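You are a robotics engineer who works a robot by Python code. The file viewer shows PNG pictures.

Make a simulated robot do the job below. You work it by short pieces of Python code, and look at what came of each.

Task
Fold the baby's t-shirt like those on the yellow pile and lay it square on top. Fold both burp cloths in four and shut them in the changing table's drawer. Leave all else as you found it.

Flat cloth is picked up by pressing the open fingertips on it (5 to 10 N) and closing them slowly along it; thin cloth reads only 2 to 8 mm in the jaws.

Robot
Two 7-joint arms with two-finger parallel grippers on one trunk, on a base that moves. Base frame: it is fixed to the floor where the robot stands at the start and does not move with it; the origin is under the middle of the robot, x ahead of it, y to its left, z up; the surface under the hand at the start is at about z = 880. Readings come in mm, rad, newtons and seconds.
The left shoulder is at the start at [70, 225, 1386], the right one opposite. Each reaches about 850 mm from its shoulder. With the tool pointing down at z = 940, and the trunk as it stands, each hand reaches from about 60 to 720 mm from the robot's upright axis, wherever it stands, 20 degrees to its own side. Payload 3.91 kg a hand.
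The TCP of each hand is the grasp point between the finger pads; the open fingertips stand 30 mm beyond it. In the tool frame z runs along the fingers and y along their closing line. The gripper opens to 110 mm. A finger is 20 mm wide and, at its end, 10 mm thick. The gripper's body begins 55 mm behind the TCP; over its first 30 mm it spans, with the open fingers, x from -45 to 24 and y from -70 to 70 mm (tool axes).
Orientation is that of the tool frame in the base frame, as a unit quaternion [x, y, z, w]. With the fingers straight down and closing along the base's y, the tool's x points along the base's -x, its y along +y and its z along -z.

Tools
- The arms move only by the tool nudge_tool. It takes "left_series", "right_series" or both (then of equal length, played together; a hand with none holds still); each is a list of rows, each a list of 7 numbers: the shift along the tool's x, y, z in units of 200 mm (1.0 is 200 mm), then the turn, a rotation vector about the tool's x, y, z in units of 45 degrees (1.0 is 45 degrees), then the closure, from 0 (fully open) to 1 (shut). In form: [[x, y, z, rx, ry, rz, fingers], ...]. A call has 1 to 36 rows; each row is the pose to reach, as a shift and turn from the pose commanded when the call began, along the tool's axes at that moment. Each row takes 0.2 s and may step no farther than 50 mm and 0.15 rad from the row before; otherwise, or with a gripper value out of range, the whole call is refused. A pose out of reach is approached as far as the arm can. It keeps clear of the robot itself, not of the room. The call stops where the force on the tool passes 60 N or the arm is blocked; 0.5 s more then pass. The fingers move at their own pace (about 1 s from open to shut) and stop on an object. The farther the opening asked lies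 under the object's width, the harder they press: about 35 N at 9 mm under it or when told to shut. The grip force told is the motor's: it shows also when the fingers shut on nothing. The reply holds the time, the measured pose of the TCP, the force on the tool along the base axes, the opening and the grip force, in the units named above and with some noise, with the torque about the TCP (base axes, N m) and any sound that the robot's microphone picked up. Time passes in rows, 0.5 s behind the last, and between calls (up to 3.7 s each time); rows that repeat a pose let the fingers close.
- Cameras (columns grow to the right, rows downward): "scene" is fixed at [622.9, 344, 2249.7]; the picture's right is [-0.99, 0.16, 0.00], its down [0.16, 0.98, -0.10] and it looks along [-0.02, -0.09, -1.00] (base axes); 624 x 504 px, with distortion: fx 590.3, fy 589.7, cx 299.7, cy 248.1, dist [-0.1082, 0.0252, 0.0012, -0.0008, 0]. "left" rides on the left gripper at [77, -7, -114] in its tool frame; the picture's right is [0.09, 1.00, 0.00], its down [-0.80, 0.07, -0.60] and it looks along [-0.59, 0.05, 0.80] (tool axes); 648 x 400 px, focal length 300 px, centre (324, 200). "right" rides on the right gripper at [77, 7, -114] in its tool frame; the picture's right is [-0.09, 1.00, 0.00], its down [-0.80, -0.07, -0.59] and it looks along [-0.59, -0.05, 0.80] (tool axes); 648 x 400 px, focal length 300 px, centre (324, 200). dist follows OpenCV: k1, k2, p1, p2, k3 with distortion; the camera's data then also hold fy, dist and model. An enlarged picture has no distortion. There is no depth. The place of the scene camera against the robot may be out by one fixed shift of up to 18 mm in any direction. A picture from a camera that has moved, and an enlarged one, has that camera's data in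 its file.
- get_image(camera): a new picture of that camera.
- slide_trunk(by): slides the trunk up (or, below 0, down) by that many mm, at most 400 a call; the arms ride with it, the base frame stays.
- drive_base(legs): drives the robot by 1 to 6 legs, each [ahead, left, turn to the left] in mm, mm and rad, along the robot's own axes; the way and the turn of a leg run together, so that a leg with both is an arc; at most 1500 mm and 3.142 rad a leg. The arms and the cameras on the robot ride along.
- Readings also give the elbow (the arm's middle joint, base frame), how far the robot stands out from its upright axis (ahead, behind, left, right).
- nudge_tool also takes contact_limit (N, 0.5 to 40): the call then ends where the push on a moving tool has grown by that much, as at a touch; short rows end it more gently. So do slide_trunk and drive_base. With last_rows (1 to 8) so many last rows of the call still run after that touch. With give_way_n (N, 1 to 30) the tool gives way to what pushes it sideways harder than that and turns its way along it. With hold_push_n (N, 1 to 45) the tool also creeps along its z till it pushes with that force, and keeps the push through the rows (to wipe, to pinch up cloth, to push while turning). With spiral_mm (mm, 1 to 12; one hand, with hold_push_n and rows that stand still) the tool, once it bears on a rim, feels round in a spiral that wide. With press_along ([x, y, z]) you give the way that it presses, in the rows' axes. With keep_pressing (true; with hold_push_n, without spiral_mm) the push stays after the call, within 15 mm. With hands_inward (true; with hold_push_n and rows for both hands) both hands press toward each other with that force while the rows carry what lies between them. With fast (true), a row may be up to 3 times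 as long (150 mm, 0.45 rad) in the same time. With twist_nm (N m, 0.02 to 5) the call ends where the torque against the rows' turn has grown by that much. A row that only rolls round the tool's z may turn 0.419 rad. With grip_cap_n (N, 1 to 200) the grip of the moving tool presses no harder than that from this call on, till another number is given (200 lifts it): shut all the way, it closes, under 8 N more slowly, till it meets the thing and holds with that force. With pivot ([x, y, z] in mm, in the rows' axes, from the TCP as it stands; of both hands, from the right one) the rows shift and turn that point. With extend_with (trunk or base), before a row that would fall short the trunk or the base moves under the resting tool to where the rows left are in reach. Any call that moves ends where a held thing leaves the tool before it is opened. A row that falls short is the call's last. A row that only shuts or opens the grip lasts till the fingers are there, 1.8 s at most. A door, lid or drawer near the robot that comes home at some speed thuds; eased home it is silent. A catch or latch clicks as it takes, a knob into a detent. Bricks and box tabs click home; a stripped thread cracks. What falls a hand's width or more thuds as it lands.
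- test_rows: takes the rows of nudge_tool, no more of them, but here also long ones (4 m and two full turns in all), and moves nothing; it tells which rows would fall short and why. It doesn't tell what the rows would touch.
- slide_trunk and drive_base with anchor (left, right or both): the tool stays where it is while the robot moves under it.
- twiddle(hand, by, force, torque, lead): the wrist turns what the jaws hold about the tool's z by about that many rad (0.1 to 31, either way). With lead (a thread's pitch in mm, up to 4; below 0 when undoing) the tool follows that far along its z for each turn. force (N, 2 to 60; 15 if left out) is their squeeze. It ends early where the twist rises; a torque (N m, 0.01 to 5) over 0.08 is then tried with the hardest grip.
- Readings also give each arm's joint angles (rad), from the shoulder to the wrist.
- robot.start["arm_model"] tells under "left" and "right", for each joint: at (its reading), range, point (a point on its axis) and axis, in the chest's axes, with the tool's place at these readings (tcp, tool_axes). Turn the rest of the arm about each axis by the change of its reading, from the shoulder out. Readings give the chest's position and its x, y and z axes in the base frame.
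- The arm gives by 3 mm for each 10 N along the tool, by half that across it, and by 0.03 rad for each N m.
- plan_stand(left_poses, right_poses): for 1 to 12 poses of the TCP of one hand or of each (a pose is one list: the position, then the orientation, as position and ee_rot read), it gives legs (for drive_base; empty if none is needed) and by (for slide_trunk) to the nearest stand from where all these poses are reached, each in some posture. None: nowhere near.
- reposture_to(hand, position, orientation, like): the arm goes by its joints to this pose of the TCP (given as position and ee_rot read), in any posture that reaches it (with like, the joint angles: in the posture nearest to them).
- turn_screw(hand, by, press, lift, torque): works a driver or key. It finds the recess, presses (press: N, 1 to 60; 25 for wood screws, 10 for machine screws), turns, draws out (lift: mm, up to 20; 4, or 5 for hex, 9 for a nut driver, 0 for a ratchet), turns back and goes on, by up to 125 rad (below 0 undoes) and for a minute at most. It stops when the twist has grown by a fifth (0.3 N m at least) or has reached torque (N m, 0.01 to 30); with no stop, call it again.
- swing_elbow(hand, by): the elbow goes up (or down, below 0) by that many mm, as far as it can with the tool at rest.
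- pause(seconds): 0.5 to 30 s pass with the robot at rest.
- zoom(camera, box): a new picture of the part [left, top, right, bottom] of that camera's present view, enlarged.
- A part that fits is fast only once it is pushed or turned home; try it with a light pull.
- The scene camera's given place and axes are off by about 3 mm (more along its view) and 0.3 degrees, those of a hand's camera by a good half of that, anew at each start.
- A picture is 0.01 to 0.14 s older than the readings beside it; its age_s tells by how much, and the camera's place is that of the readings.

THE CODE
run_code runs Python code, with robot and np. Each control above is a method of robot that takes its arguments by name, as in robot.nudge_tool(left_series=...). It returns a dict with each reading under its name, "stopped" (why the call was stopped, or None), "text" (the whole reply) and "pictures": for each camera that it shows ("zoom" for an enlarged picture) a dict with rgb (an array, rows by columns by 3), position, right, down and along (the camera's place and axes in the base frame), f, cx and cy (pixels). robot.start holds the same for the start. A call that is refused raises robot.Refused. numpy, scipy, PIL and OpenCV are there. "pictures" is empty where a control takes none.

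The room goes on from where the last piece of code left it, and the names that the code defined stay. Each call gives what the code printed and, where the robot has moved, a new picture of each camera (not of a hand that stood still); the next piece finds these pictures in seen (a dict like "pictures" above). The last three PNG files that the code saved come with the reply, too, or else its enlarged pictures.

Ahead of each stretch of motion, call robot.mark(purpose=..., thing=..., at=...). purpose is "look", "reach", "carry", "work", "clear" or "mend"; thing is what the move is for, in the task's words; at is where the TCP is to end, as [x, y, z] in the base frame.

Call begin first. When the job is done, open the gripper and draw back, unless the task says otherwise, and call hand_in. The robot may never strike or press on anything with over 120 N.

Request:
begin()

```text
The code runs in /workdir/runs/start0.
clock: 0.0
left_position: [223.3, 302.4, 991.7]
left_ee_rot: [0.0, 1.0, 0.0, -0.001]
left_force: [0.0, 0.0, 0.0]
left_torque: [0.0, 0.0, 0.0]
left_gripper_width: 110.0
left_gripper_force: 0.0
left_joint angles: [-0.745, 0.082, 0.086, 2.442, 0.74, -1.745, -0.74]
left_elbow: [-118.0, 251.0, 1153.0]
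right_position: [371.0, 55.5, 1029.3]
right_ee_rot: [0.0, 1.0, -0.001, -0.001]
right_force: [0.0, 0.0, 0.0]
right_torque: [0.0, 0.0, 0.0]
right_gripper_width: 110.0
right_gripper_force: 0.0
right_joint angles: [0.134, -0.112, -0.752, 1.81, 0.024, -1.984, 0.737]
right_elbow: [124.0, -178.0, 1094.0]
trunk travel left (down, up): [-881.0, 59.0]
robot x, y, heading: [5.0, -1.7, 0.001]
stands out: [420.0, 260.0, 370.0, 280.0]
chest position: [2.2, 1.6, 1385.4]
chest axes: [[1.0, 0.0, -0.0016], [0.0, 1.0, -0.0011], [0.0016, 0.0011, 1.0]]
at 0 s; pictures: scene, right, left
```

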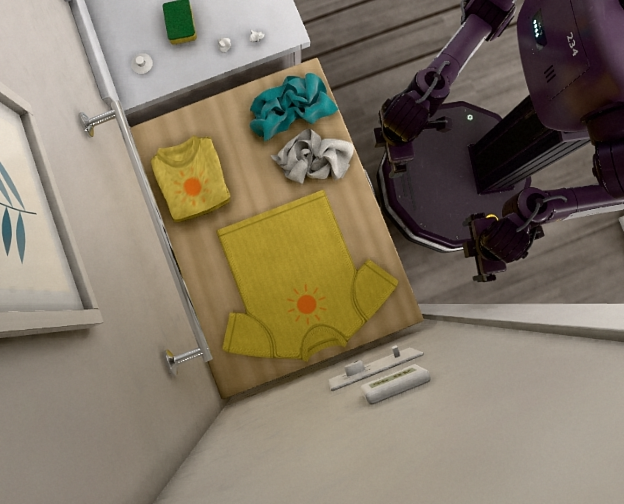

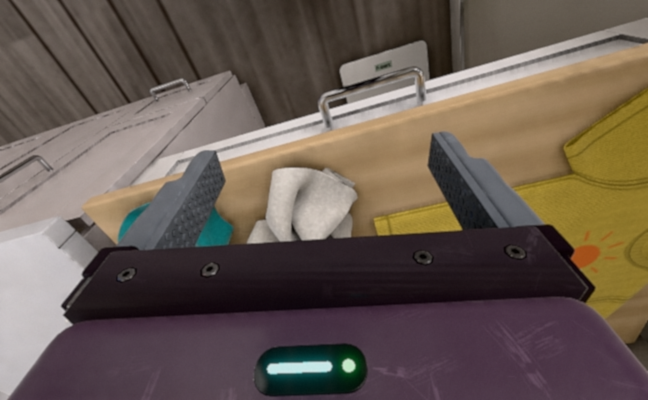

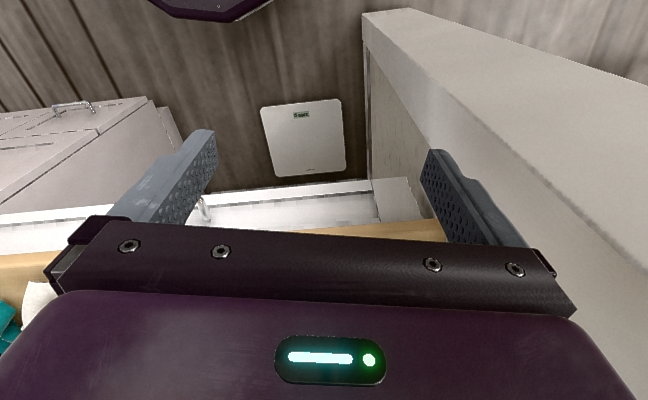

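```python
import json
print(robot.start.keys())
for k,v in robot.start.items():
    if k not in('pictures',): print(k, v)
for c,p in robot.start['pictures'].items():
    print(c,{k:v for k,v in p.items() if k!='rgb'})
from PIL import Image
def zz(cam,box,name):
    r=robot.zoom(camera=cam,box=box)
    p=r['pictures']['zoom']
    Image.fromarray(p['rgb']).save(name)
    print({k:v for k,v in p.items() if k!='rgb'}, p['rgb'].shape)
    return p
z1=zz('scene',[110,40,450,410],'z1.png')
z2=zz('scene',[130,120,250,240],'z2.png')
z3=zz('scene',[235,60,375,200],'z3.png')
```

```text
dict_keys(['stopped', 'text', 'clock', 'left_position', 'left_ee_rot', 'left_force', 'left_torque', 'left_gripper_width', 'left_gripper_force', 'left_joint angles', 'left_elbow', 'right_position', 'right_ee_rot', 'right_force', 'right_torque', 'right_gripper_width', 'right_gripper_force', 'right_joint angles', 'right_elbow', 'trunk travel left (down, up)', 'robot x, y, heading', 'stands out', 'chest position', 'chest axes', 'pictures', 'arm_model'])
stopped None
text clock: 0.0
left_position: [223.3, 302.4, 991.7]
left_ee_rot: [0.0, 1.0, 0.0, -0.001]
left_force: [0.0, 0.0, 0.0]
left_torque: [0.0, 0.0, 0.0]
left_gripper_width: 110.0
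left_gripper_force: 0.0
left_joint angles: [-0.745, 0.082, 0.086, 2.442, 0.74, -1.745, -0.74]
left_elbow: [-118.0, 251.0, 1153.0]
right_position: [371.0, 55.5, 1029.3]
right_ee_rot: [0.0, 1.0, -0.001, -0.001]
right_force: [0.0, 0.0, 0.0]
right_torque: [0.0, 0.0, 0.0]
right_gripper_width: 110.0
right_gripper_force: 0.0
right_joint angles: [0.134, -0.112, -0.752, 1.81, 0.024, -1.984, 0.737]
right_elbow: [124.0, -178.0, 1094.0]
trunk travel left (down, up): [-881.0, 59.0]
robot x, y, heading: [5.0, -1.7, 0.001]
stands out: [420.0, 260.0, 370.0, 280.0]
chest position: [2.2, 1.6, 1385.4]
chest axes: [[1.0, 0.0, -0.0016], [0.0, 1.0, -0.0011], [0.0016, 0.0011, 1.0]]
clock 0.0
left_position [223.3, 302.4, 991.7]
left_ee_rot [0.0, 1.0, 0.0, -0.001]
left_force [0.0, 0.0, 0.0]
left_torque [0.0, 0.0, 0.0]
left_gripper_width 110.0
left_gripper_force 0.0
left_joint angles [-0.745, 0.082, 0.086, 2.442, 0.74, -1.745, -0.74]
left_elbow [-118.0, 251.0, 1153.0]
right_position [371.0, 55.5, 1029.3]
right_ee_rot [0.0, 1.0, -0.001, -0.001]
right_force [0.0, 0.0, 0.0]
right_torque [0.0, 0.0, 0.0]
right_gripper_width 110.0
right_gripper_force 0.0
right_joint angles [0.134, -0.112, -0.752, 1.81, 0.024, -1.984, 0.737]
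right_elbow [124.0, -178.0, 1094.0]
trunk travel left (down, up) [-881.0, 59.0]
robot x, y, heading [5.0, -1.7, 0.001]
stands out [420.0, 260.0, 370.0, 280.0]
chest position [2.2, 1.6, 1385.4]
chest axes [[1.0, 0.0, -0.0016], [0.0, 1.0, -0.0011], [0.0016, 0.0011, 1.0]]
arm_model {'left': {'at': [-0.74578, 0.08168, 0.08535, 2.44241, 0.74002, -1.74481, -0.74019], 'range': [[-1.15192, 2.96706], [-0.40143, 2.56563], [-2.56563, 2.56563], [0.03491, 2.51327], [-1.46608, 1.46608], [-2.00713, 2.00713], [-3.00197, 3.00197]], 'point': [[67.8, 153.4, 0.5], [67.7, 223.4, 0.6], [7.0, 230.8, -65.4], [-120.0, 249.9, -232.8], [165.1, 250.0, -215.4], [219.7, 299.7, -202.2], [219.8, 299.9, -257.2]], 'axis': [[0.0, -1.0, -0.0011], [0.7357, 0.0008, -0.6774], [0.6751, -0.0825, 0.7331], [0.0076, -0.9929, -0.1187], [-0.1302, -0.1187, 0.9844], [0.6742, -0.7386, 0.0001], [-0.0023, -0.002, 1.0]], 'slides': [False, False, False, False, False, False, False], 'tcp': [220.1, 300.1, -392.2], 'tool_axes': [[-1.0, 0.0004, -0.0023], [0.0003, 1.0, 0.002], [0.0023, 0.002, -1.0]]}, 'right': {'at': [0.13404, -0.1124, -0.75294, 1.81008, 0.02513, -1.98479, 0.73705], 'range': [[-1.15192, 2.96706], [-0.40143, 2.56563], [-2.56563, 2.56563], [0.03491, 2.51327], [-1.46608, 1.46608], [-2.00713, 2.00713], [-3.00197, 3.00197]], 'point': [[67.8, -156.6, 0.1], [67.8, -226.6, 0.0], [79.8, -216.4, -88.6], [122.3, -179.0, -291.8], [316.6, 6.8, -195.0], [367.4, 52.9, -164.7], [367.5, 53.0, -219.7]], 'axis': [[0.0, -1.0, -0.0011], [-0.9908, 0.0002, -0.1353], [0.1344, 0.1133, -0.9844], [0.6885, -0.7251, 0.0105], [0.2995, 0.2711, -0.9148], [0.6717, -0.7408, 0.0004], [0.0017, 0.001, -1.0]], 'slides': [False, False, False, False, False, False, False], 'tcp': [367.7, 53.1, -354.7], 'tool_axes': [[-1.0, 0.0006, -0.0017], [0.0006, 1.0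, 0.001], [0.0017, 0.001, -1.0]]}}
scene {'position': array([ 622.9,  344. , 2249.7]), 'right': array([-0.9864,  0.1647,  0.    ]), 'down': array([ 0.1639,  0.9819, -0.0952]), 'along': array([-0.0157, -0.0939, -0.9955]), 'f': 590.3, 'cx': 299.7, 'cy': 248.1, 'fy': 589.7, 'dist': array([-0.1082,  0.0252,  0.0012, -0.0008,  0.    ]), 'model': 'radial', 'age_s': 0.104}
right {'position': array([ 294.1,   62.9, 1142.9]), 'right': array([ 0.0887,  0.9961, -0.0014]), 'down': array([ 0.802 , -0.0705,  0.5932]), 'along': array([ 0.5908, -0.0538, -0.8051]), 'f': 299.7, 'cx': 324.0, 'cy': 200.0, 'age_s': 0.101}
left {'position': array([ 146. ,  294.6, 1105. ]), 'right': array([-8.740e-02,  9.962e-01, -1.000e-04]), 'down': array([0.8016, 0.0704, 0.5937]), 'along': array([ 0.5915,  0.0518, -0.8047]), 'f': 299.7, 'cx': 324.0, 'cy': 200.0, 'age_s': 0.086}
{'position': array([ 622.9,  344. , 2249.7]), 'right': array([-0.9864,  0.1647,  0.    ]), 'down': array([ 0.1639,  0.9819, -0.0952]), 'along': array([-0.0157, -0.0939, -0.9955]), 'f': 784.1, 'cx': 338.9, 'cy': 283.9, 'age_s': 0.104} (503, 624, 3)
{'position': array([ 622.9,  344. , 2249.7]), 'right': array([-0.9864,  0.1647,  0.    ]), 'down': array([ 0.1639,  0.9819, -0.0952]), 'along': array([-0.0157, -0.0939, -0.9955]), 'f': 2433.2, 'cx': 769.0, 'cy': 536.3, 'age_s': 0.104} (503, 624, 3)
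{'position': array([ 622.9,  344. , 2249.7]), 'right': array([-0.9864,  0.1647,  0.    ]), 'down': array([ 0.1639,  0.9819, -0.0952]), 'along': array([-0.0157, -0.0939, -0.9955]), 'f': 2079.2, 'cx': 292.6, 'cy': 672.5, 'age_s': 0.104} (503, 624, 3)
at 0 s; pictures: z1.png, z2.png, z3.png
```

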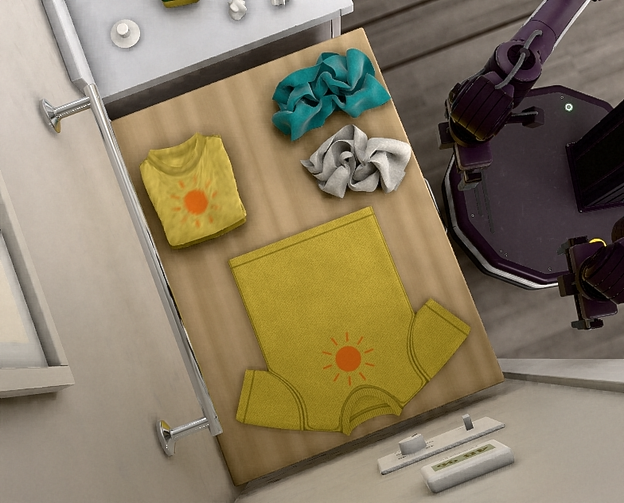

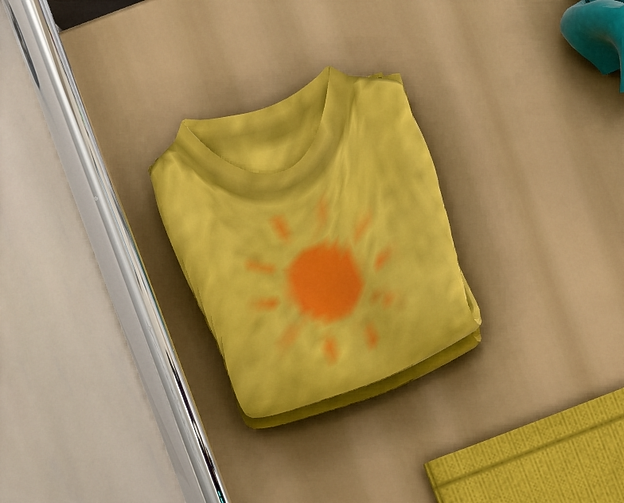

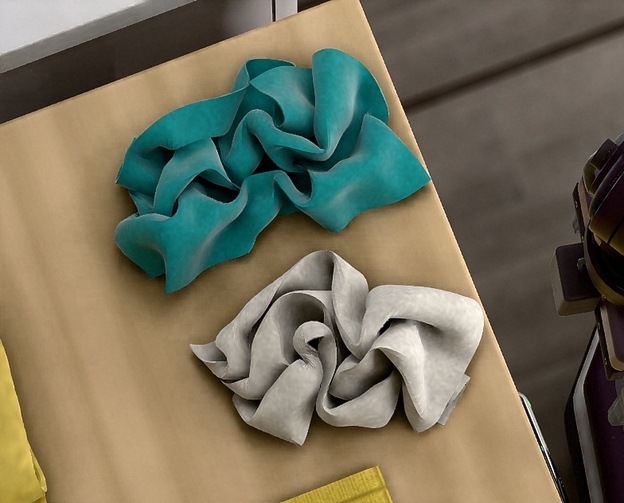

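```python
import cv2
from scipy.spatial.transform import Rotation as Rot
def ray(p,u,v):
    f=p['f']; fy=p.get('fy',f)
    if 'dist' in p and p['dist'] is not None:
        K=np.array([[f,0,p['cx']],[0,fy,p['cy']],[0,0,1.]])
        xy=cv2.undistortPointsIter(np.array([[[u,v]]],float),K,np.array(p['dist'],float),None,None,(3,50,1e-9))[0,0]
    else:
        xy=np.array([(u-p['cx'])/f,(v-p['cy'])/fy])
    d=np.array(p['right'])*xy[0]+np.array(p['down'])*xy[1]+np.array(p['along'])
    return np.array(p['position'],float),d/np.linalg.norm(d)
def px2w(p,u,v,z=880):
    o,d=ray(p,u,v); return o+d*(z-o[2])/d[2]
def w2px(p,P):
    P=np.atleast_2d(np.array(P,float))-np.array(p['position'])
    X=P@np.array(p['right']);Y=P@np.array(p['down']);Z=P@np.array(p['along'])
    x=X/Z;y=Y/Z
    if 'dist' in p and p['dist'] is not None:
        k1,k2,p1,p2,k3=p['dist'];r2=x*x+y*y
        s=1+k1*r2+k2*r2*r2+k3*r2**3
        x,y=x*s+2*p1*x*y+p2*(r2+2*x*x),y*s+p1*(r2+2*y*y)+2*p2*x*y
    return np.stack([p['f']*x+p['cx'],p.get('fy',p['f'])*y+p['cy']],-1)
def tri(p1,uv1,p2,uv2):
    o1,d1=ray(p1,*uv1);o2,d2=ray(p2,*uv2)
    t=np.linalg.lstsq(np.stack([d1,-d2],1),o2-o1,rcond=None)[0]
    a=o1+d1*t[0];b=o2+d2*t[1]
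    return (a+b)/2,np.linalg.norm(a-b)
np.set_printoptions(precision=1,suppress=True)
for n,uv in dict(tFR=(362,27),tBR=(111,121),tBL=(234,485),tFL=(504,381),hemF=(371,207),hemB=(229,260),pitF=(414,314),slF1=(430,298),slF2=(470,329),shF=(429,381),neckF=(402,409),neckB=(347,434),shB=(305,431),slB2=(236,421),slB1=(245,370),pitB=(267,371),sun=(348,358)).items():
    print(n,px2w(z1,*uv))
R0=robot.start['pictures']['right'];L0=robot.start['pictures']['left'];S0=robot.start['pictures']['scene']
print(tri(z1,(362,27),R0,(84,202)))
print(tri(z1,(371,207),R0,(374,218)))
print(tri(z1,(348,358),R0,(586,254)))
print(tri(z1,(430,298),R0,(563,146)))
z4=zz('scene',[200,180,420,400],'z4.png')
Image.fromarray(R0['rgb']).resize((1296,800),Image.LANCZOS).save('r0.png')
Image.fromarray(L0['rgb']).resize((1296,800),Image.LANCZOS).save('l0.png')
```

```text
tFR [ 483.  -239.4  880. ]
tBR [ 955.5 -141.4  880. ]
tBL [835.5 526.5 880. ]
tFL [346.7 428.8 880. ]
hemF [522.7  89.2 880. ]
hemB [785.1 141.3 880. ]
pitF [480.5 288.6 880. ]
slF1 [448.  265.6 880. ]
slF2 [388.6 330.5 880. ]
shF [475.  407.4 880. ]
neckF [529.5 447.  880. ]
neckB [630.3 473.4 880. ]
shB [700.9 456.4 880. ]
slB2 [815.6 420.  880. ]
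slB1 [786.9 336.1 880. ]
pitB [749.5 344.1 880. ]
sun [607.  345.1 880. ]
(array([ 482.4, -247.7,  854.4]), np.float64(6.100689945153631))
(array([520.8,  94.6, 879.2]), np.float64(11.665059592048626))
(array([600.2, 352.1, 885.3]), np.float64(19.533286204565503))
(array([443.8, 269.8, 886.9]), np.float64(12.699127757781016))
{'position': array([ 622.9,  344. , 2249.7]), 'right': array([-1. ,  0.2,  0. ]), 'down': array([ 0.2,  1. , -0.1]), 'along': array([-0. , -0.1, -1. ]), 'f': 1335.1, 'cx': 287.9, 'cy': 155.3, 'age_s': 0.104} (503, 624, 3)
at 0 s; pictures: z4.png, r0.png, l0.png
```

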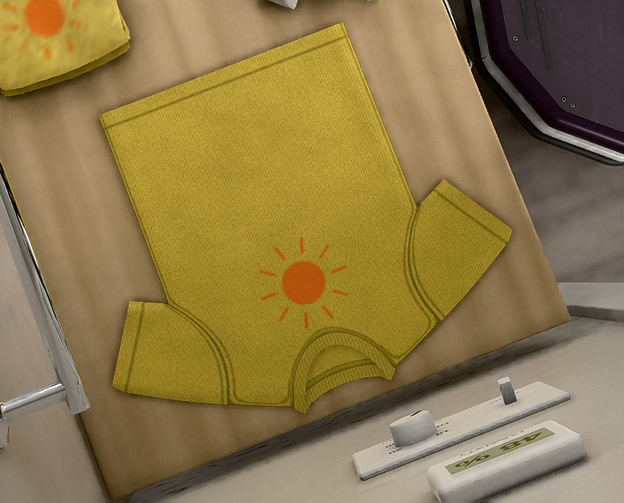

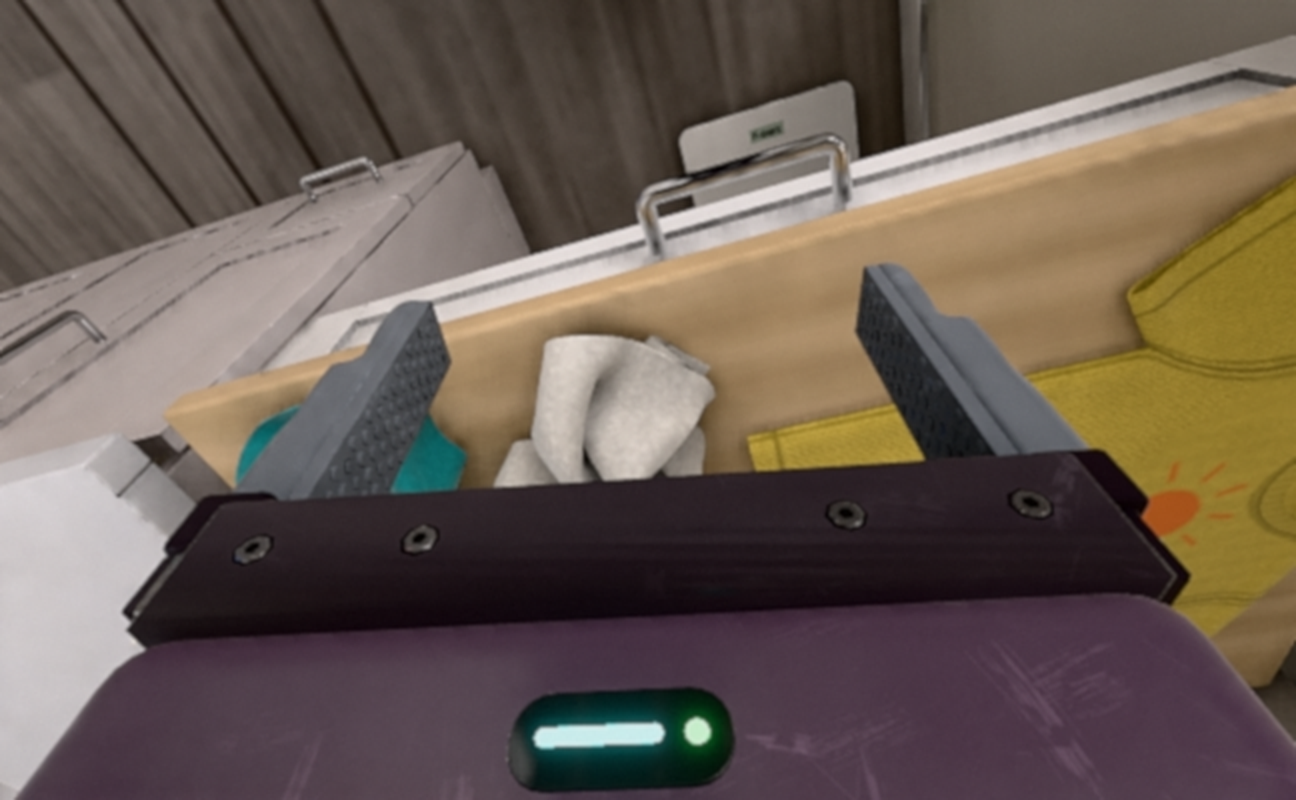

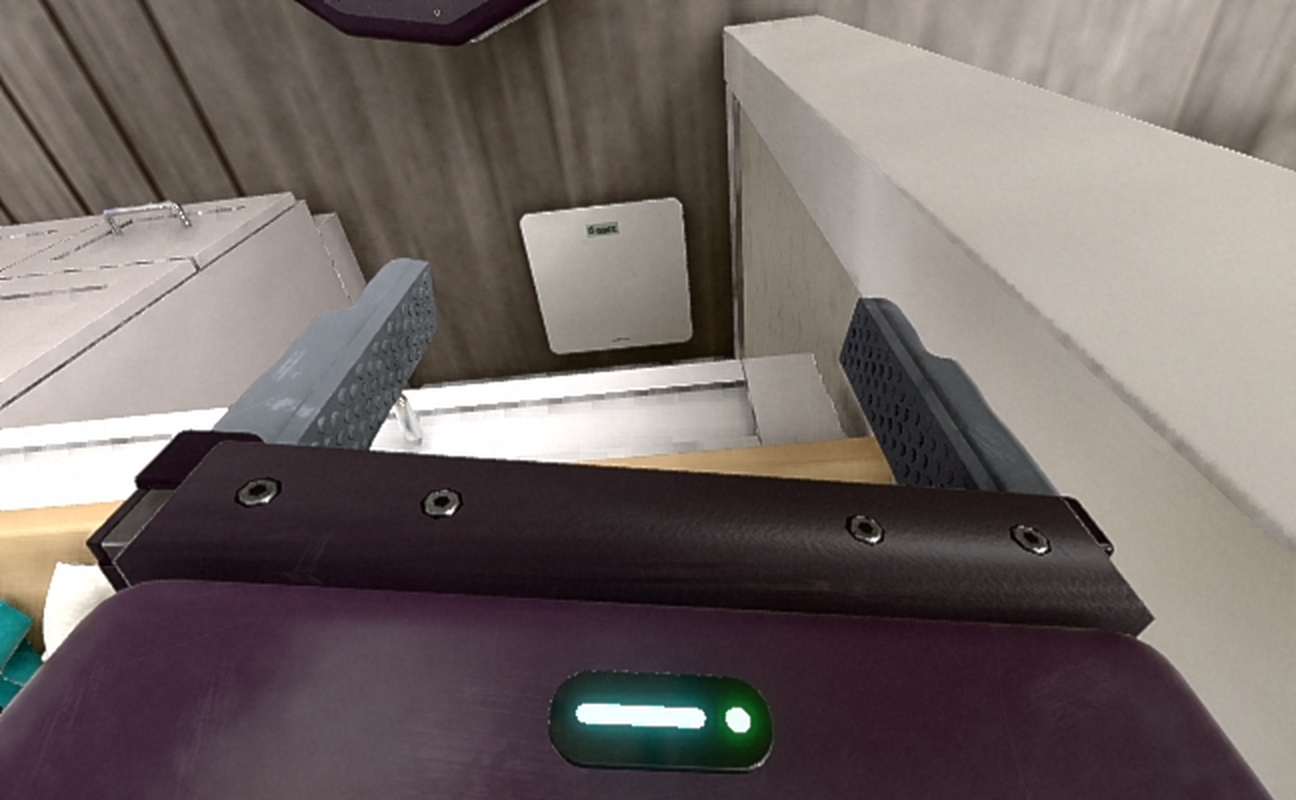

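```python
np.set_printoptions(precision=1,suppress=True)
pairs=dict(tFR=((362,27),(84,205)),hemF=((371,207),(374.3,218)),sun=((348,358),(585,256)),slF1=((430,298),(563.3,146.5)),pitF=((414,314),(574,174)))
for n,(a,b) in pairs.items():
    print(n,px2w(z1,*a),px2w(R0,*b),px2w(R0,*b)-px2w(z1,*a))
# table front edge from hand cams
for uv in [(84,203),(200,168),(324,132),(450,97),(640,46)]:
    print('R edge',px2w(R0,*uv))
for uv in [(2,256),(300,231),(432,218)]:
    print('L edge',px2w(L0,*uv))
for n,uv in dict(post1=(362,14),post2=(410,8),wallfoot=(368,178),scale1=(260,107),scale2=(342,98),scale3=(347,170),scale4=(277,177),van1=(146,96),basefront=(215,22)).items():
    print(n,px2w(L0,*uv,z=0))
za=zz('scene',[320,330,440,420],'za.png')
zb=zz('scene',[60,60,180,180],'zb.png')
zc=zz('scene',[360,60,560,300],'zc.png')
```

```text
tFR [ 483.  -239.4  880. ] [ 470.6 -219.4  880. ] [-12.4  20.   -0. ]
hemF [522.7  89.2 880. ] [517.4 100.2 880. ] [-5.3 11.   0. ]
sun [607.  345.1 880. ] [603.3 365.5 880. ] [-3.7 20.4  0. ]
slF1 [448.  265.6 880. ] [443.5 280.3 880. ] [-4.4 14.7  0. ]
pitF [480.5 288.6 880. ] [476.5 303.  880. ] [-4.  14.4  0. ]
R edge [ 468.  -217.8  880. ]
R edge [436. -76. 880.]
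R edge [408.5  52.3 880. ]
R edge [385.9 164.3 880. ]
R edge [358.5 307.2 880. ]
L edge [416.9 -31.5 880. ]
L edge [352.3 288.3 880. ]
L edge [323.9 416.  880. ]
post1 [224.1 421.2   0. ]
post2 [195.3 567.4   0. ]
wallfoot [823.1 545.9   0. ]
scale1 [549.8  90.4   0. ]
scale2 [490.  390.8   0. ]
scale3 [791.2 449.6   0. ]
scale4 [852.6 151.9   0. ]
van1 [ 545.3 -322.4    0. ]
basefront [286.5 -41.8   0. ]
{'position': array([ 622.9,  344. , 2249.7]), 'right': array([-1. ,  0.2,  0. ]), 'down': array([ 0.2,  1. , -0.1]), 'along': array([-0. , -0.1, -1. ]), 'f': 3016.2, 'cx': -104.0, 'cy': -404.5, 'age_s': 0.104} (503, 624, 3)
{'position': array([ 622.9,  344. , 2249.7]), 'right': array([-1. ,  0.2,  0. ]), 'down': array([ 0.2,  1. , -0.1]), 'along': array([-0. , -0.1, -1. ]), 'f': 2366.6, 'cx': 1047.6, 'cy': 777.9, 'age_s': 0.104} (503, 624, 3)
{'position': array([ 622.9,  344. , 2249.7]), 'right': array([-1. ,  0.2,  0. ]), 'down': array([ 0.2,  1. , -0.1]), 'along': array([-0. , -0.1, -1. ]), 'f': 1197.1, 'cx': -22.5, 'cy': 395.4, 'age_s': 0.104} (503, 624, 3)
at 0 s; pictures: za.png, zb.png, zc.png
```

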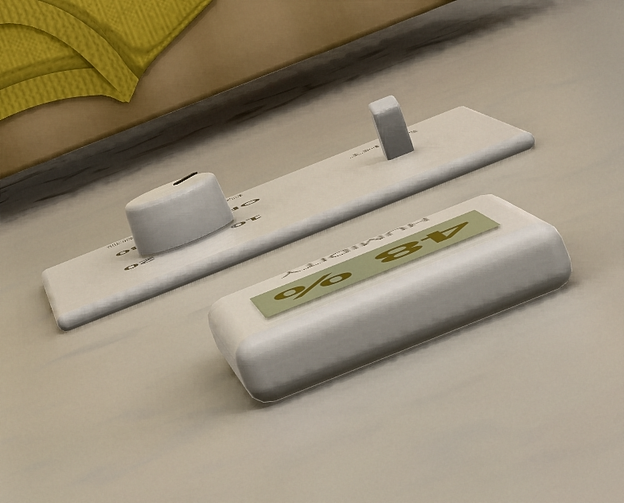

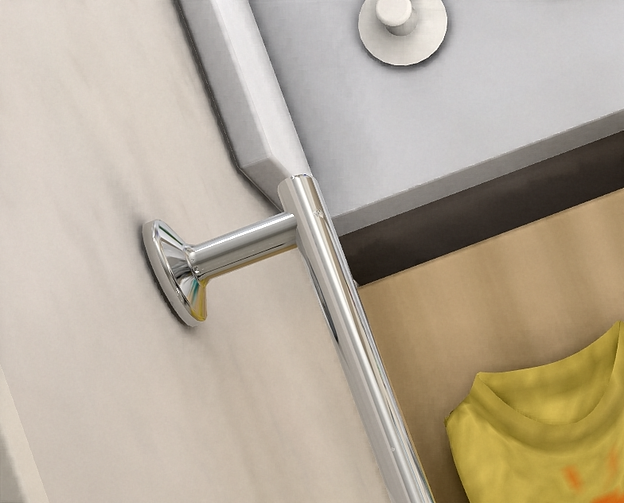

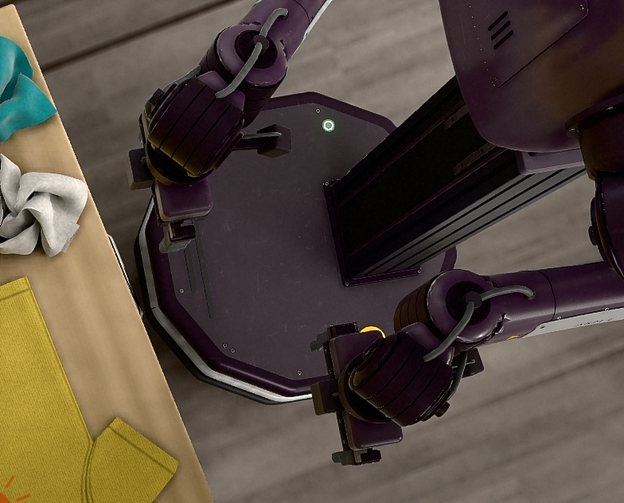

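```python
ra=zz('right',[300,50,460,250],'ra.png')
rb=zz('right',[500,100,648,300],'rb.png')
rc=zz('right',[50,130,250,260],'rc.png')
```

```text
{'position': array([ 294.1,   62.9, 1142.9]), 'right': array([ 0.1,  1. , -0. ]), 'down': array([ 0.8, -0.1,  0.6]), 'along': array([ 0.6, -0.1, -0.8]), 'f': 599.4, 'cx': 212.0, 'cy': 300.0, 'age_s': 0.101} (400, 648, 3)
{'position': array([ 294.1,   62.9, 1142.9]), 'right': array([ 0.1,  1. , -0. ]), 'down': array([ 0.8, -0.1,  0.6]), 'along': array([ 0.6, -0.1, -0.8]), 'f': 599.4, 'cx': 0.0, 'cy': 200.0, 'age_s': 0.101} (400, 648, 3)
{'position': array([ 294.1,   62.9, 1142.9]), 'right': array([ 0.1,  1. , -0. ]), 'down': array([ 0.8, -0.1,  0.6]), 'along': array([ 0.6, -0.1, -0.8]), 'f': 922.1, 'cx': 859.4, 'cy': 215.4, 'age_s': 0.101} (400, 648, 3)
at 0 s; pictures: ra.png, rb.png, rc.png
```

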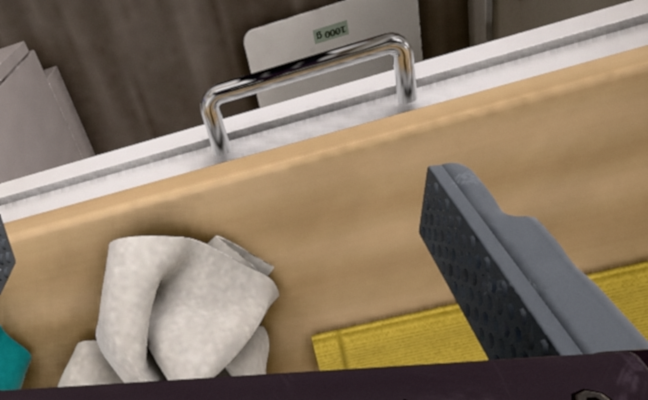

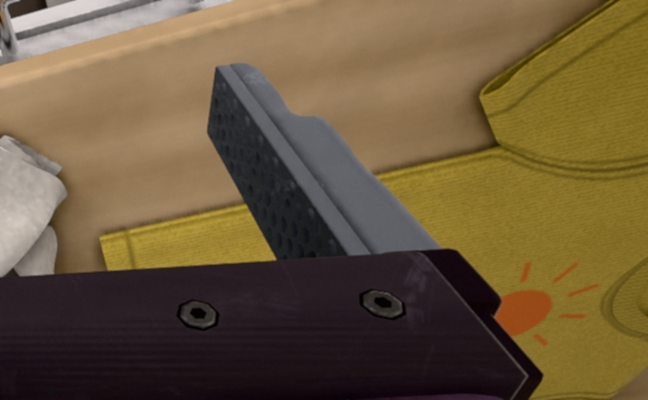

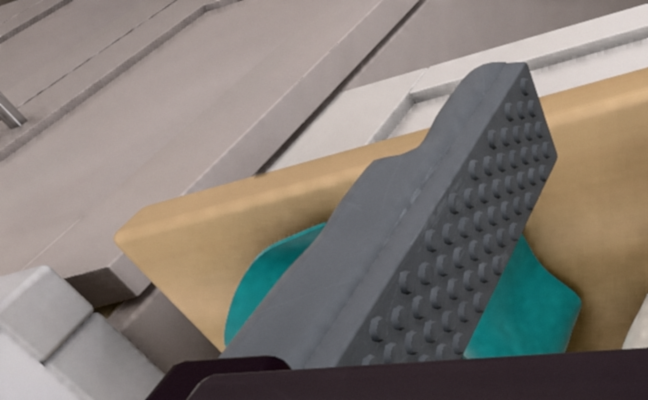

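```python
from scipy.optimize import least_squares
obs=[(z1,(362,27),rc,(116,238),0),(z4,(342,23),ra,(311,337),6),(z4,(443,179),rb,(479,95),6),(z4,(417,206),rb,(499,145),6),(z4,(303.5,283),rb,(520,312),6)]
for zt in (875,880,885):
  print(zt)
  for s,a,r,b,h in obs:
    print(px2w(s,*a,z=zt+h),px2w(r,*b,z=zt+h)-px2w(s,*a,z=zt+h))
# fingertips in scene
for nm,P in dict(L=robot.start['left_position'],R=robot.start['right_position']).items():
    P=np.array(P)
    print(nm,[w2px(zc,P+np.array([dx,dy,-30]))[0] for dx,dy in[(10,55),(-10,55),(10,-55),(-10,-55)]])
zd=zz('scene',[455,220,535,300],'zd.png')
ze=zz('scene',[365,100,445,180],'ze.png')
for nm,P,z in [('L',robot.start['left_position'],zd),('R',robot.start['right_position'],ze)]:
    P=np.array(P)
    im=np.clip((z['rgb']/255.)**0.55*255,0,255).astype(np.uint8).copy()
    zs=dict(z); zs['position']=z['position']+np.array([-4.5,15,0])
    for Q in [(10,55,-30),(-10,55,-30),(10,65,-30),(-10,65,-30),(10,-55,-30),(-10,-55,-30),(-24,70,55),(45,70,55),(45,-70,55),(-24,-70,55)]:
        x,y=w2px(zs,P+np.array(Q))[0]; cv2.circle(im,(int(x),int(y)),2,(0,255,0),-1)
    Image.fromarray(im).save(nm+'.png')
```

```text
875
[ 482.5 -241.6  875. ] [-5.5 13.1 -0. ]
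[523.1  87.9 881. ] [-5.8 11.3  0. ]
[448.1 265.3 881. ] [-4.  14.7  0. ]
[479.3 288.3 881. ] [-5.3 12.6  0. ]
[607.2 346.6 881. ] [-5.2 16.5  0. ]
880
[ 483.  -239.4  880. ] [-9.5 16.4 -0. ]
[523.4  88.8 886. ] [-10.5   9.6   0. ]
[448.7 265.6 886. ] [-7.5 10.3  0. ]
[479.8 288.5 886. ] [-9.3  7.8  0. ]
[607.2 346.6 886. ] [-11.1  10.7   0. ]
885
[ 483.6 -237.3  885. ] [-13.4  19.7  -0. ]
[523.8  89.7 891. ] [-15.1   8.    0. ]
[449.3 265.9 891. ] [-11.    5.9   0. ]
[480.3 288.7 891. ] [-13.2   3.1   0. ]
[607.3 346.6 891. ] [-17.   5.   0.]
L [array([337. , 462.3]), array([355.2, 459.2]), array([317.4, 362.1]), array([335.5, 359.1])]
R [array([166.1, 254.2]), array([184.6, 251.1]), array([147.6, 154.4]), array([166. , 151.4])]
{'position': array([ 622.9,  344. , 2249.7]), 'right': array([-1. ,  0.2,  0. ]), 'down': array([ 0.2,  1. , -0.1]), 'along': array([-0. , -0.1, -1. ]), 'f': 3638.0, 'cx': -909.3, 'cy': 177.3, 'age_s': 0.104} (503, 624, 3)
{'position': array([ 622.9,  344. , 2249.7]), 'right': array([-1. ,  0.2,  0. ]), 'down': array([ 0.2,  1. , -0.1]), 'along': array([-0. , -0.1, -1. ]), 'f': 3618.4, 'cx': -340.9, 'cy': 922.3, 'age_s': 0.104} (503, 624, 3)
at 0 s; pictures: ze.png, L.png, R.png
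```

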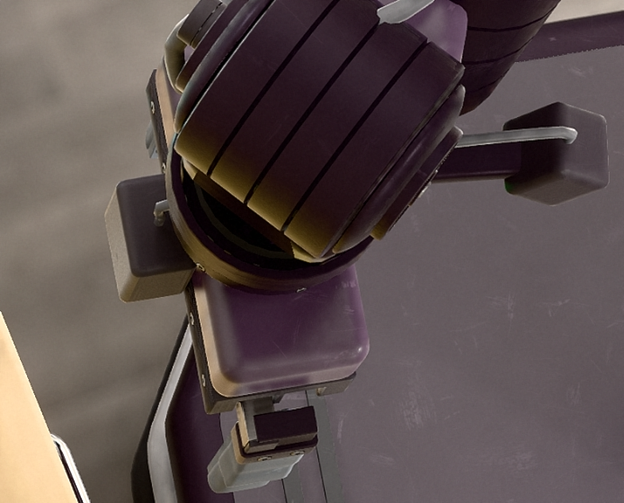

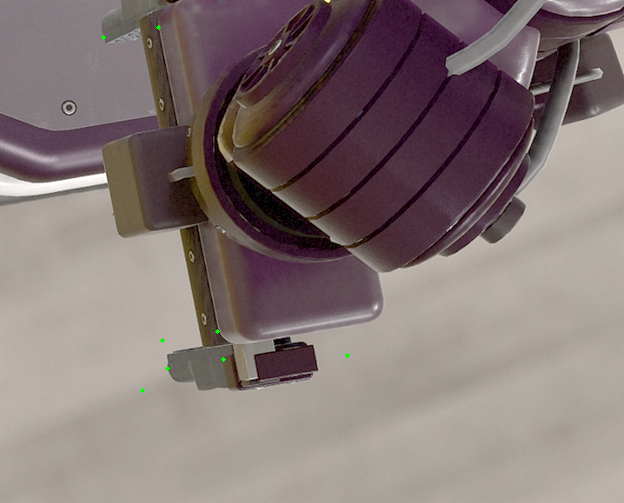

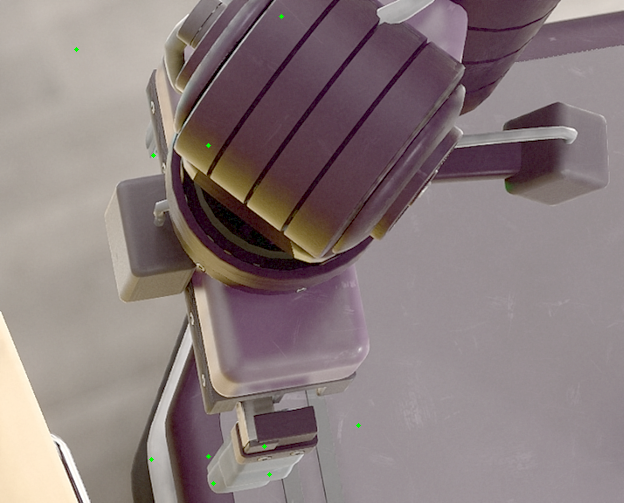

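```python
SH=np.array([-6.,12.,0.]); ZT=878.
def fix(p):
    q=dict(p); q['position']=np.array(p['position'],float)+SH; return q
Z1=fix(z1)
c=[px2w(Z1,*uv,z=ZT) for uv in [(362,27),(111,121),(234,485),(504,381)]]
for a,b in [(0,1),(3,2),(0,3),(1,2)]:
    d=c[b]-c[a]; print(np.degrees(np.arctan2(d[1],d[0])),np.linalg.norm(d))
TH=np.radians(11.4)
U=np.array([np.cos(TH),np.sin(TH),0]);V=np.array([-np.sin(TH),np.cos(TH),0]);W=np.array([0,0,1.])
O=np.array([c[0][0],c[0][1],ZT]); RT=np.stack([U,V,W],1)
def T2B(p): return O+RT@np.array(p,float)
def B2T(P): return RT.T@(np.array(P,float)-O)
def pT(p,u,v,h=0): return B2T(px2w(p,u,v,ZT+h))
print(O,[B2T(x) for x in c]); print('robot',B2T([5,-1.7,ZT]))
def hitplane(p,uv,axis,val):
    o,d=ray(p,*uv); o=B2T(o); d=RT.T@d
    return o+d*(val-o[axis])/d[axis]
Za=fix(za)
for wv in (685,700):
  print('wall v',wv)
  for n,uv,off in [('plate1',(62,331),0),('plate2',(535,148),0),('plate3',(42,272),6),('plate4',(465,106),6),('knobtop',(170,185),26),('sw',(383,100),24),('hyg1',(260,402),0),('hyg2',(570,282),0),('hyg3',(215,310),20)]:
    print(n,hitplane(Za,uv,1,wv-off))
for n,uv in [('flange1',(48,116)),('flange2',(165,438))]:
    print(n,hitplane(Z1,uv,0,492))
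for uv in [(89,87),(217,432)]:
    print('rail',hitplane(Z1,uv,0,492-65))
for P in [(224.1,421.2,0),(195.3,567.4,0),(823,546,0),(549.8,90.4,0),(490,390.8,0),(545,-322,0),(286,-42,0)]: print(B2T(P))
def topview(name='top.png',box=(-40,520,-20,710),s=1.4,h=5,grid=50,marks=(),polys=(),gamma=1.0):
    # picture: u up, v to the left (as the robot sees it)
    u0,u1,v0,v1=box
    Wd=int((v1-v0)*s);Hd=int((u1-u0)*s)
    vv=v1-(np.arange(Wd)+.5)/s; uu=u1-(np.arange(Hd)+.5)/s
    G=np.stack(np.meshgrid(uu,vv,indexing='ij'),-1)
    P=O+G[...,0:1]*U+G[...,1:2]*V+h*W
    Sf=fix(S0)
    out=np.zeros((Hd,Wd,3),np.uint8)
    n=max(1,int(np.ceil(max(u1-u0,v1-v0)*s/600)))
    for i in range(n):
      for j in range(n):
        sl=(slice(i*Hd//n,(i+1)*Hd//n),slice(j*Wd//n,(j+1)*Wd//n))
        Q=P[sl]; cs=w2px(Sf,[Q[0,0],Q[0,-1],Q[-1,0],Q[-1,-1]])
        b=[max(0,int(cs[:,0].min()-4)),max(0,int(cs[:,1].min()-4)),min(624,int(cs[:,0].max()+5)),min(504,int(cs[:,1].max()+5))]
        z=fix(robot.zoom(camera='scene',box=b)['pictures']['zoom'])
        m=w2px(z,Q.reshape(-1,3)).reshape(Q.shape[0],Q.shape[1],2).astype(np.float32)
        out[sl]=cv2.remap(z['rgb'],m[...,0]-.5,m[...,1]-.5,cv2.INTER_CUBIC)
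    raw=out.copy()
    if gamma!=1: out=((out/255.)**gamma*255).astype(np.uint8)
    f=lambda u,v:(int(round((v1-v)*s)),int(round((u1-u)*s)))
    if grid:
        for u in range(int(np.ceil(u0/grid))*grid,int(u1)+1,grid):
            cv2.putText(out,str(u),(2,f(u,0)[1]+4),0,.4,(255,0,0),1)
            for v in range(int(np.ceil(v0/grid))*grid,int(v1)+1,grid):
                cv2.drawMarker(out,f(u,v),(0,0,255),cv2.MARKER_CROSS,5,1)
        for v in range(int(np.ceil(v0/grid))*grid,int(v1)+1,grid):
            cv2.putText(out,str(v),(f(0,v)[0]-12,Hd-4),0,.4,(255,0,0),1)
    for m in marks: cv2.circle(out,f(m[0],m[1]),4,(255,0,255),1)
    for pl in polys: cv2.polylines(out,[np.array([f(*q[:2]) for q in pl])],True,(255,0,255),1)
    Image.fromarray(out).save(name)
    return raw
top0=topview()
```

```text
11.724615894320259 483.24710218711544
11.302506798322858 499.1565569625735
101.52996801309939 683.007768921381
100.18858833257802 679.5706698079149
[ 476.8 -228.3  878. ] [array([0., 0., 0.]), array([483.2,   2.7,  -0. ]), array([497.6, 682.2,   0. ]), array([ -1.5, 683. ,   0. ])]
robot [-417.7  315.4    0. ]
wall v 685
plate1 [253.8 685.  466.6]
plate2 [104.  685.  468.6]
plate3 [253.2 679.  377.1]
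plate4 [104.6 679.  373.5]
knobtop [207.7 659.  449.1]
sw [135.6 661.  427.5]
hyg1 [217.  685.  667.2]
hyg2 [140.8 685.  668.5]
hyg3 [218.2 665.  649.7]
wall v 700
plate1 [253.9 700.  369.5]
plate2 [ 88.  700.  371.8]
plate3 [253.2 694.  265.7]
plate4 [ 88.  694.  261.7]
knobtop [201.8 674.  327.6]
sw [120.5 676.  305.3]
hyg1 [213.2 700.  591.7]
hyg2 [128.8 700.  593.1]
hyg3 [213.9 680.  559.3]
flange1 [492.  120.3 386.4]
flange2 [492.  559.7 373.3]
rail [427.  110.3 403.1]
rail [427.  575.7 381.5]
[-119.4  686.6 -878. ]
[-118.7  835.6 -878. ]
[ 492.4  690.6 -878. ]
[ 134.5  298.  -878. ]
[ 135.3  604.3 -878. ]
[  48.3 -105.3 -878. ]
[-150.3  220.3 -878. ]
at 0 s; pictures: top.png
```

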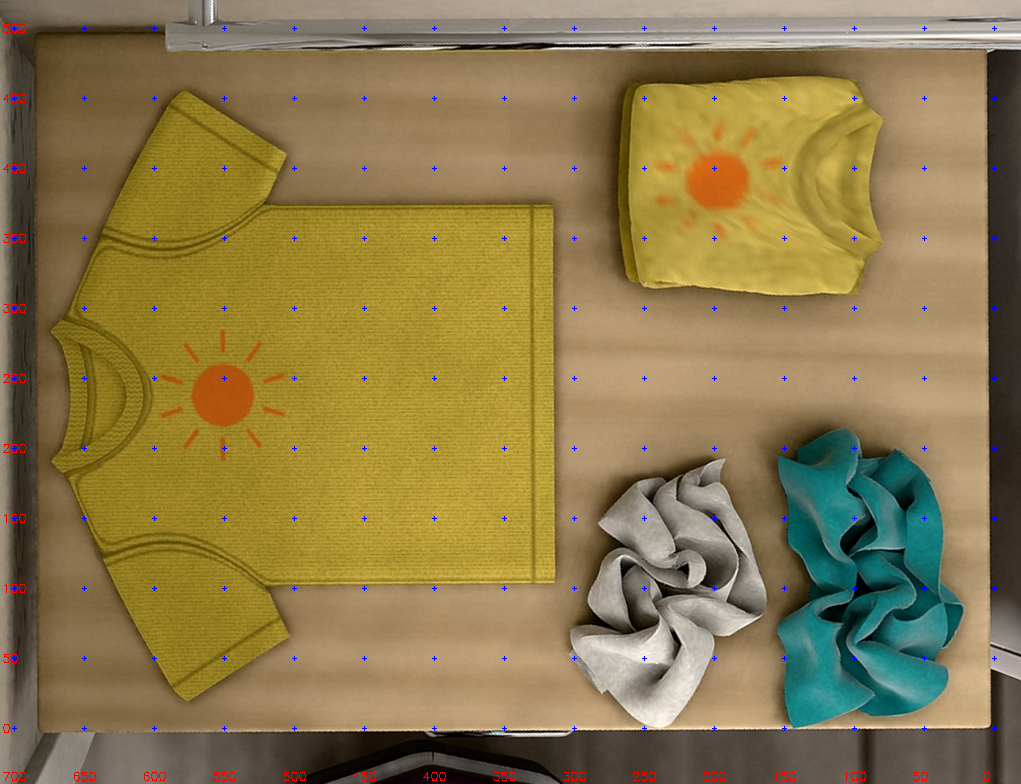

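```python
from scipy.spatial.transform import Slerp
from scipy.interpolate import PchipInterpolator, CubicSpline
AM=robot.start['arm_model']
state=dict(robot.start)
def fk(hand,q):
    m=AM[hand]; R=np.eye(3); t=np.zeros(3); pts=[];axs=[]
    for i in range(7):
        p=np.array(m['point'][i]); a=np.array(m['axis'][i]); a=a/np.linalg.norm(a)
        pts.append(R@p+t); axs.append(R@a)
        Ri=Rot.from_rotvec(a*(q[i]-m['at'][i])).as_matrix()
        t=R@(p-Ri@p)+t; R=R@Ri
    return R@np.array(m['tcp'])+t, R@np.array(m['tool_axes']).T, np.array(pts), np.array(axs)
def chest_now():
    return np.array(state['chest position'],float), np.array(state['chest axes'],float).T
def chest_at(u,v,hd,z=1385.4):
    P=T2B([u-3,v+3,0]);P[2]=z
    return P,Rot.from_euler('z',TH+hd).as_matrix()
def ik(hand,P,R,q0,chest=None,w=0.02):
    C,CR=chest or chest_now(); Pc=CR.T@(P-C); Rc=CR.T@R
    rg=np.array(AM[hand]['range']); lo=rg[:,0]+.02; hi=rg[:,1]-.02
    q0=np.clip(np.array(q0,float),lo+1e-4,hi-1e-4)
    def f(q):
        p,r,_,_=fk(hand,q)
        return np.r_[(p-Pc)/100,Rot.from_matrix(r@Rc.T).as_rotvec()*2,w*(q-q0)]
    s=least_squares(f,q0,bounds=(lo,hi),xtol=1e-5,ftol=1e-6)
    p,r,pts,_=fk(hand,s.x)
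    return s.x,np.linalg.norm(p-Pc),np.degrees(Rot.from_matrix(r@Rc.T).magnitude()),np.array([B2T(C+CR@x) for x in pts])
def ori(yaw,tu=0,tv=0):
    # yaw (deg): 0 = camera toward robot (tool x=-u, closing along v); 90 = camera toward -v, closing along u
    # tu,tv (deg): the wrist leans toward +u / +v
    R0_=np.array([[-1,0,0],[0,1,0],[0,0,-1.]]).T
    Ry=Rot.from_euler('z',yaw,degrees=True).as_matrix()
    Rl=Rot.from_rotvec(np.radians([-tv,tu,0])).as_matrix()
    return RT@Rl@Ry@R0_
def pose(u,v,h,yaw=0,tu=0,tv=0):
    # (u,v,h): middle between the fingertips
    R=ori(yaw,tu,tv); return T2B([u,v,h])-30*R[:,2],R
def meas(hand):
    return np.array(state[hand+'_position'],float),Rot.from_quat(state[hand+'_ee_rot']).as_matrix()
def tip(hand):
    P,R=meas(hand); return B2T(P+30*R[:,2])
np.set_printoptions(precision=2,suppress=True,linewidth=160)
def sim(hand,ps,q,chest=None,n=4,show=True):
    ps=np.array(ps,float)
    for a,b in zip(np.r_[ps[:1],ps[:-1]],ps):
        for t in np.linspace(0,1,n+1)[1:]:
            q,e,er,pts=ik(hand,*pose(*(a+(b-a)*t)),q,chest)
        if show: print(hand,b,'q',q,'err %.0f %.0f'%(e,er),'elb',pts[3].round(),'j5',pts[4].round(),'wr',pts[5].round())
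    return q
ch=chest_at(-270,295,0,1385)
sim('left',[(-52,599,84,0,0,0),(161,625,10,90,0,-10),(200,600,200,90,-10,-15),(150,600,320,90,-25,-15),(50,610,290,90,-20,-15),(312,615,15,90,0,-10),(50,570,5,90,0,0),(280,570,20,90,0,0)],state['left_joint angles'],ch)
sim('right',[(96,352,121,0,0,0),(161,332,10,90,0,0),(200,307,200,90,-10,0),(150,307,320,90,-25,0),(50,317,290,90,-20,0),(312,322,15,90,0,0),(110,330,5,90,0,0),(330,110,60,90,-10,0)],state['right_joint angles'],ch)
print(robot.test_rows(left_series=[[-0.5,0,0,0,0,-1,0.5]]))
```

```text
left [-52. 599.  84.   0.   0.   0.] q [-0.74  0.08  0.09  2.44  0.74 -1.75 -0.75] err 0 0 elb [-391.  547.  273.] j5 [-106.  549.  291.] wr [-52. 599. 304.]
left [161. 625.  10.  90.   0. -10.] q [ 0.07  0.28 -0.26  1.6   1.08 -1.71  0.73] err 0 0 elb [-166.  600.  220.] j5 [111. 534. 207.] wr [161. 587. 227.]
left [200. 600. 200.  90. -10. -15.] q [ 0.13  0.27 -0.06  2.06  0.02 -1.99  1.59] err 3 1 elb [-148.  601.  223.] j5 [ 97. 556. 364.] wr [158. 544. 406.]
left [150. 600. 320.  90. -25. -15.] q [ 0.01  0.24  0.09  2.49  0.   -1.99  1.53] err 13 5 elb [-181.  594.  217.] j5 [  3. 559. 433.] wr [ 47. 549. 492.]
left [ 50. 610. 290.  90. -20. -15.] q [-0.08 -0.16  0.39  2.49 -0.54 -1.99  1.6 ] err 74 0 elb [-210.  481.  210.] j5 [-21. 586. 396.] wr [ 34. 573. 446.]
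left [312. 615.  15.  90.   0. -10.] q [ 0.49  0.16 -0.06  1.07 -0.07 -1.56  1.62] err 0 0 elb [-48. 570. 256.] j5 [237. 580. 233.] wr [312. 577. 232.]
left [ 50. 570.   5.  90.   0.   0.] q [-0.4  -0.1   0.21  2.04 -0.12 -1.63  1.46] err 0 0 elb [-303.  497.  224.] j5 [-25. 562. 221.] wr [ 50. 570. 225.]
left [280. 570.  20.  90.   0.   0.] q [ 0.37  0.04  0.11  1.27 -0.07 -1.64  1.53] err 0 0 elb [-79. 534. 235.] j5 [205. 567. 235.] wr [280. 570. 240.]
right [ 96. 352. 121.   0.   0.   0.] q [ 0.14 -0.12 -0.75  1.8   0.02 -1.98  0.74] err 0 0 elb [-150.  120.  216.] j5 [ 45. 306. 311.] wr [ 96. 352. 341.]
right [161. 332.  10.  90.   0.   0.] q [ 0.22 -0.17 -0.46  1.37 -0.65 -1.66 -0.44] err 0 0 elb [-123.  131.  224.] j5 [129. 264. 224.] wr [161. 332. 230.]
right [200. 307. 200.  90. -10.   0.] q [ 0.34 -0.12 -0.58  1.8  -0.02 -1.99 -0.96] err 3 1 elb [-91. 118. 233.] j5 [110. 266. 373.] wr [160. 305. 414.]
right [150. 307. 320.  90. -25.   0.] q [ 0.37  0.06 -0.77  2.23  0.   -1.99 -0.8 ] err 19 9 elb [-81.  68. 233.] j5 [ 22. 242. 435.] wr [ 46. 286. 491.]
right [ 50. 317. 290.  90. -20.   0.] q [ 0.21  0.2  -0.96  2.44  0.   -1.99 -0.59] err 25 12 elb [-131.   29.  219.] j5 [-55. 230. 408.] wr [-39. 280. 461.]
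right [312. 322.  15.  90.   0.   0.] q [ 0.71 -0.3  -0.34  0.68 -0.06 -1.44 -1.07] err 0 0 elb [ -6. 165. 303.] j5 [247. 286. 245.] wr [312. 322. 235.]
right [110. 330.   5.  90.   0.   0.] q [ 0.07 -0.06 -0.69  1.58 -0.   -1.67 -0.88] err 0 0 elb [-169.  102.  210.] j5 [ 52. 283. 218.] wr [110. 330. 225.]
right [330. 110.  60.  90. -10.   0.] q [ 0.42 -0.01 -0.06  1.3  -0.19 -1.55 -1.32] err 0 0 elb [-64.  76. 241.] j5 [220.  92. 266.] wr [292. 110. 277.]
{'stopped': None, 'text': "left hand would fall short: row 1 (row 1: the arm would meet the robot's body; short by 97.0 mm and 0.768 rad; the last pose is in reach with the trunk moved by -50.0 mm; with extend_with the robot looks for a place from which the rows are in reach)", 'left hand would fall short': "row 1 (row 1: the arm would meet the robot's body; short by 97.0 mm and 0.768 rad; the last pose is in reach with the trunk moved by -50.0 mm; with extend_with the robot looks for a place from which the rows are in reach)", 'pictures': {}}
at 0 s; pictures: scene
```

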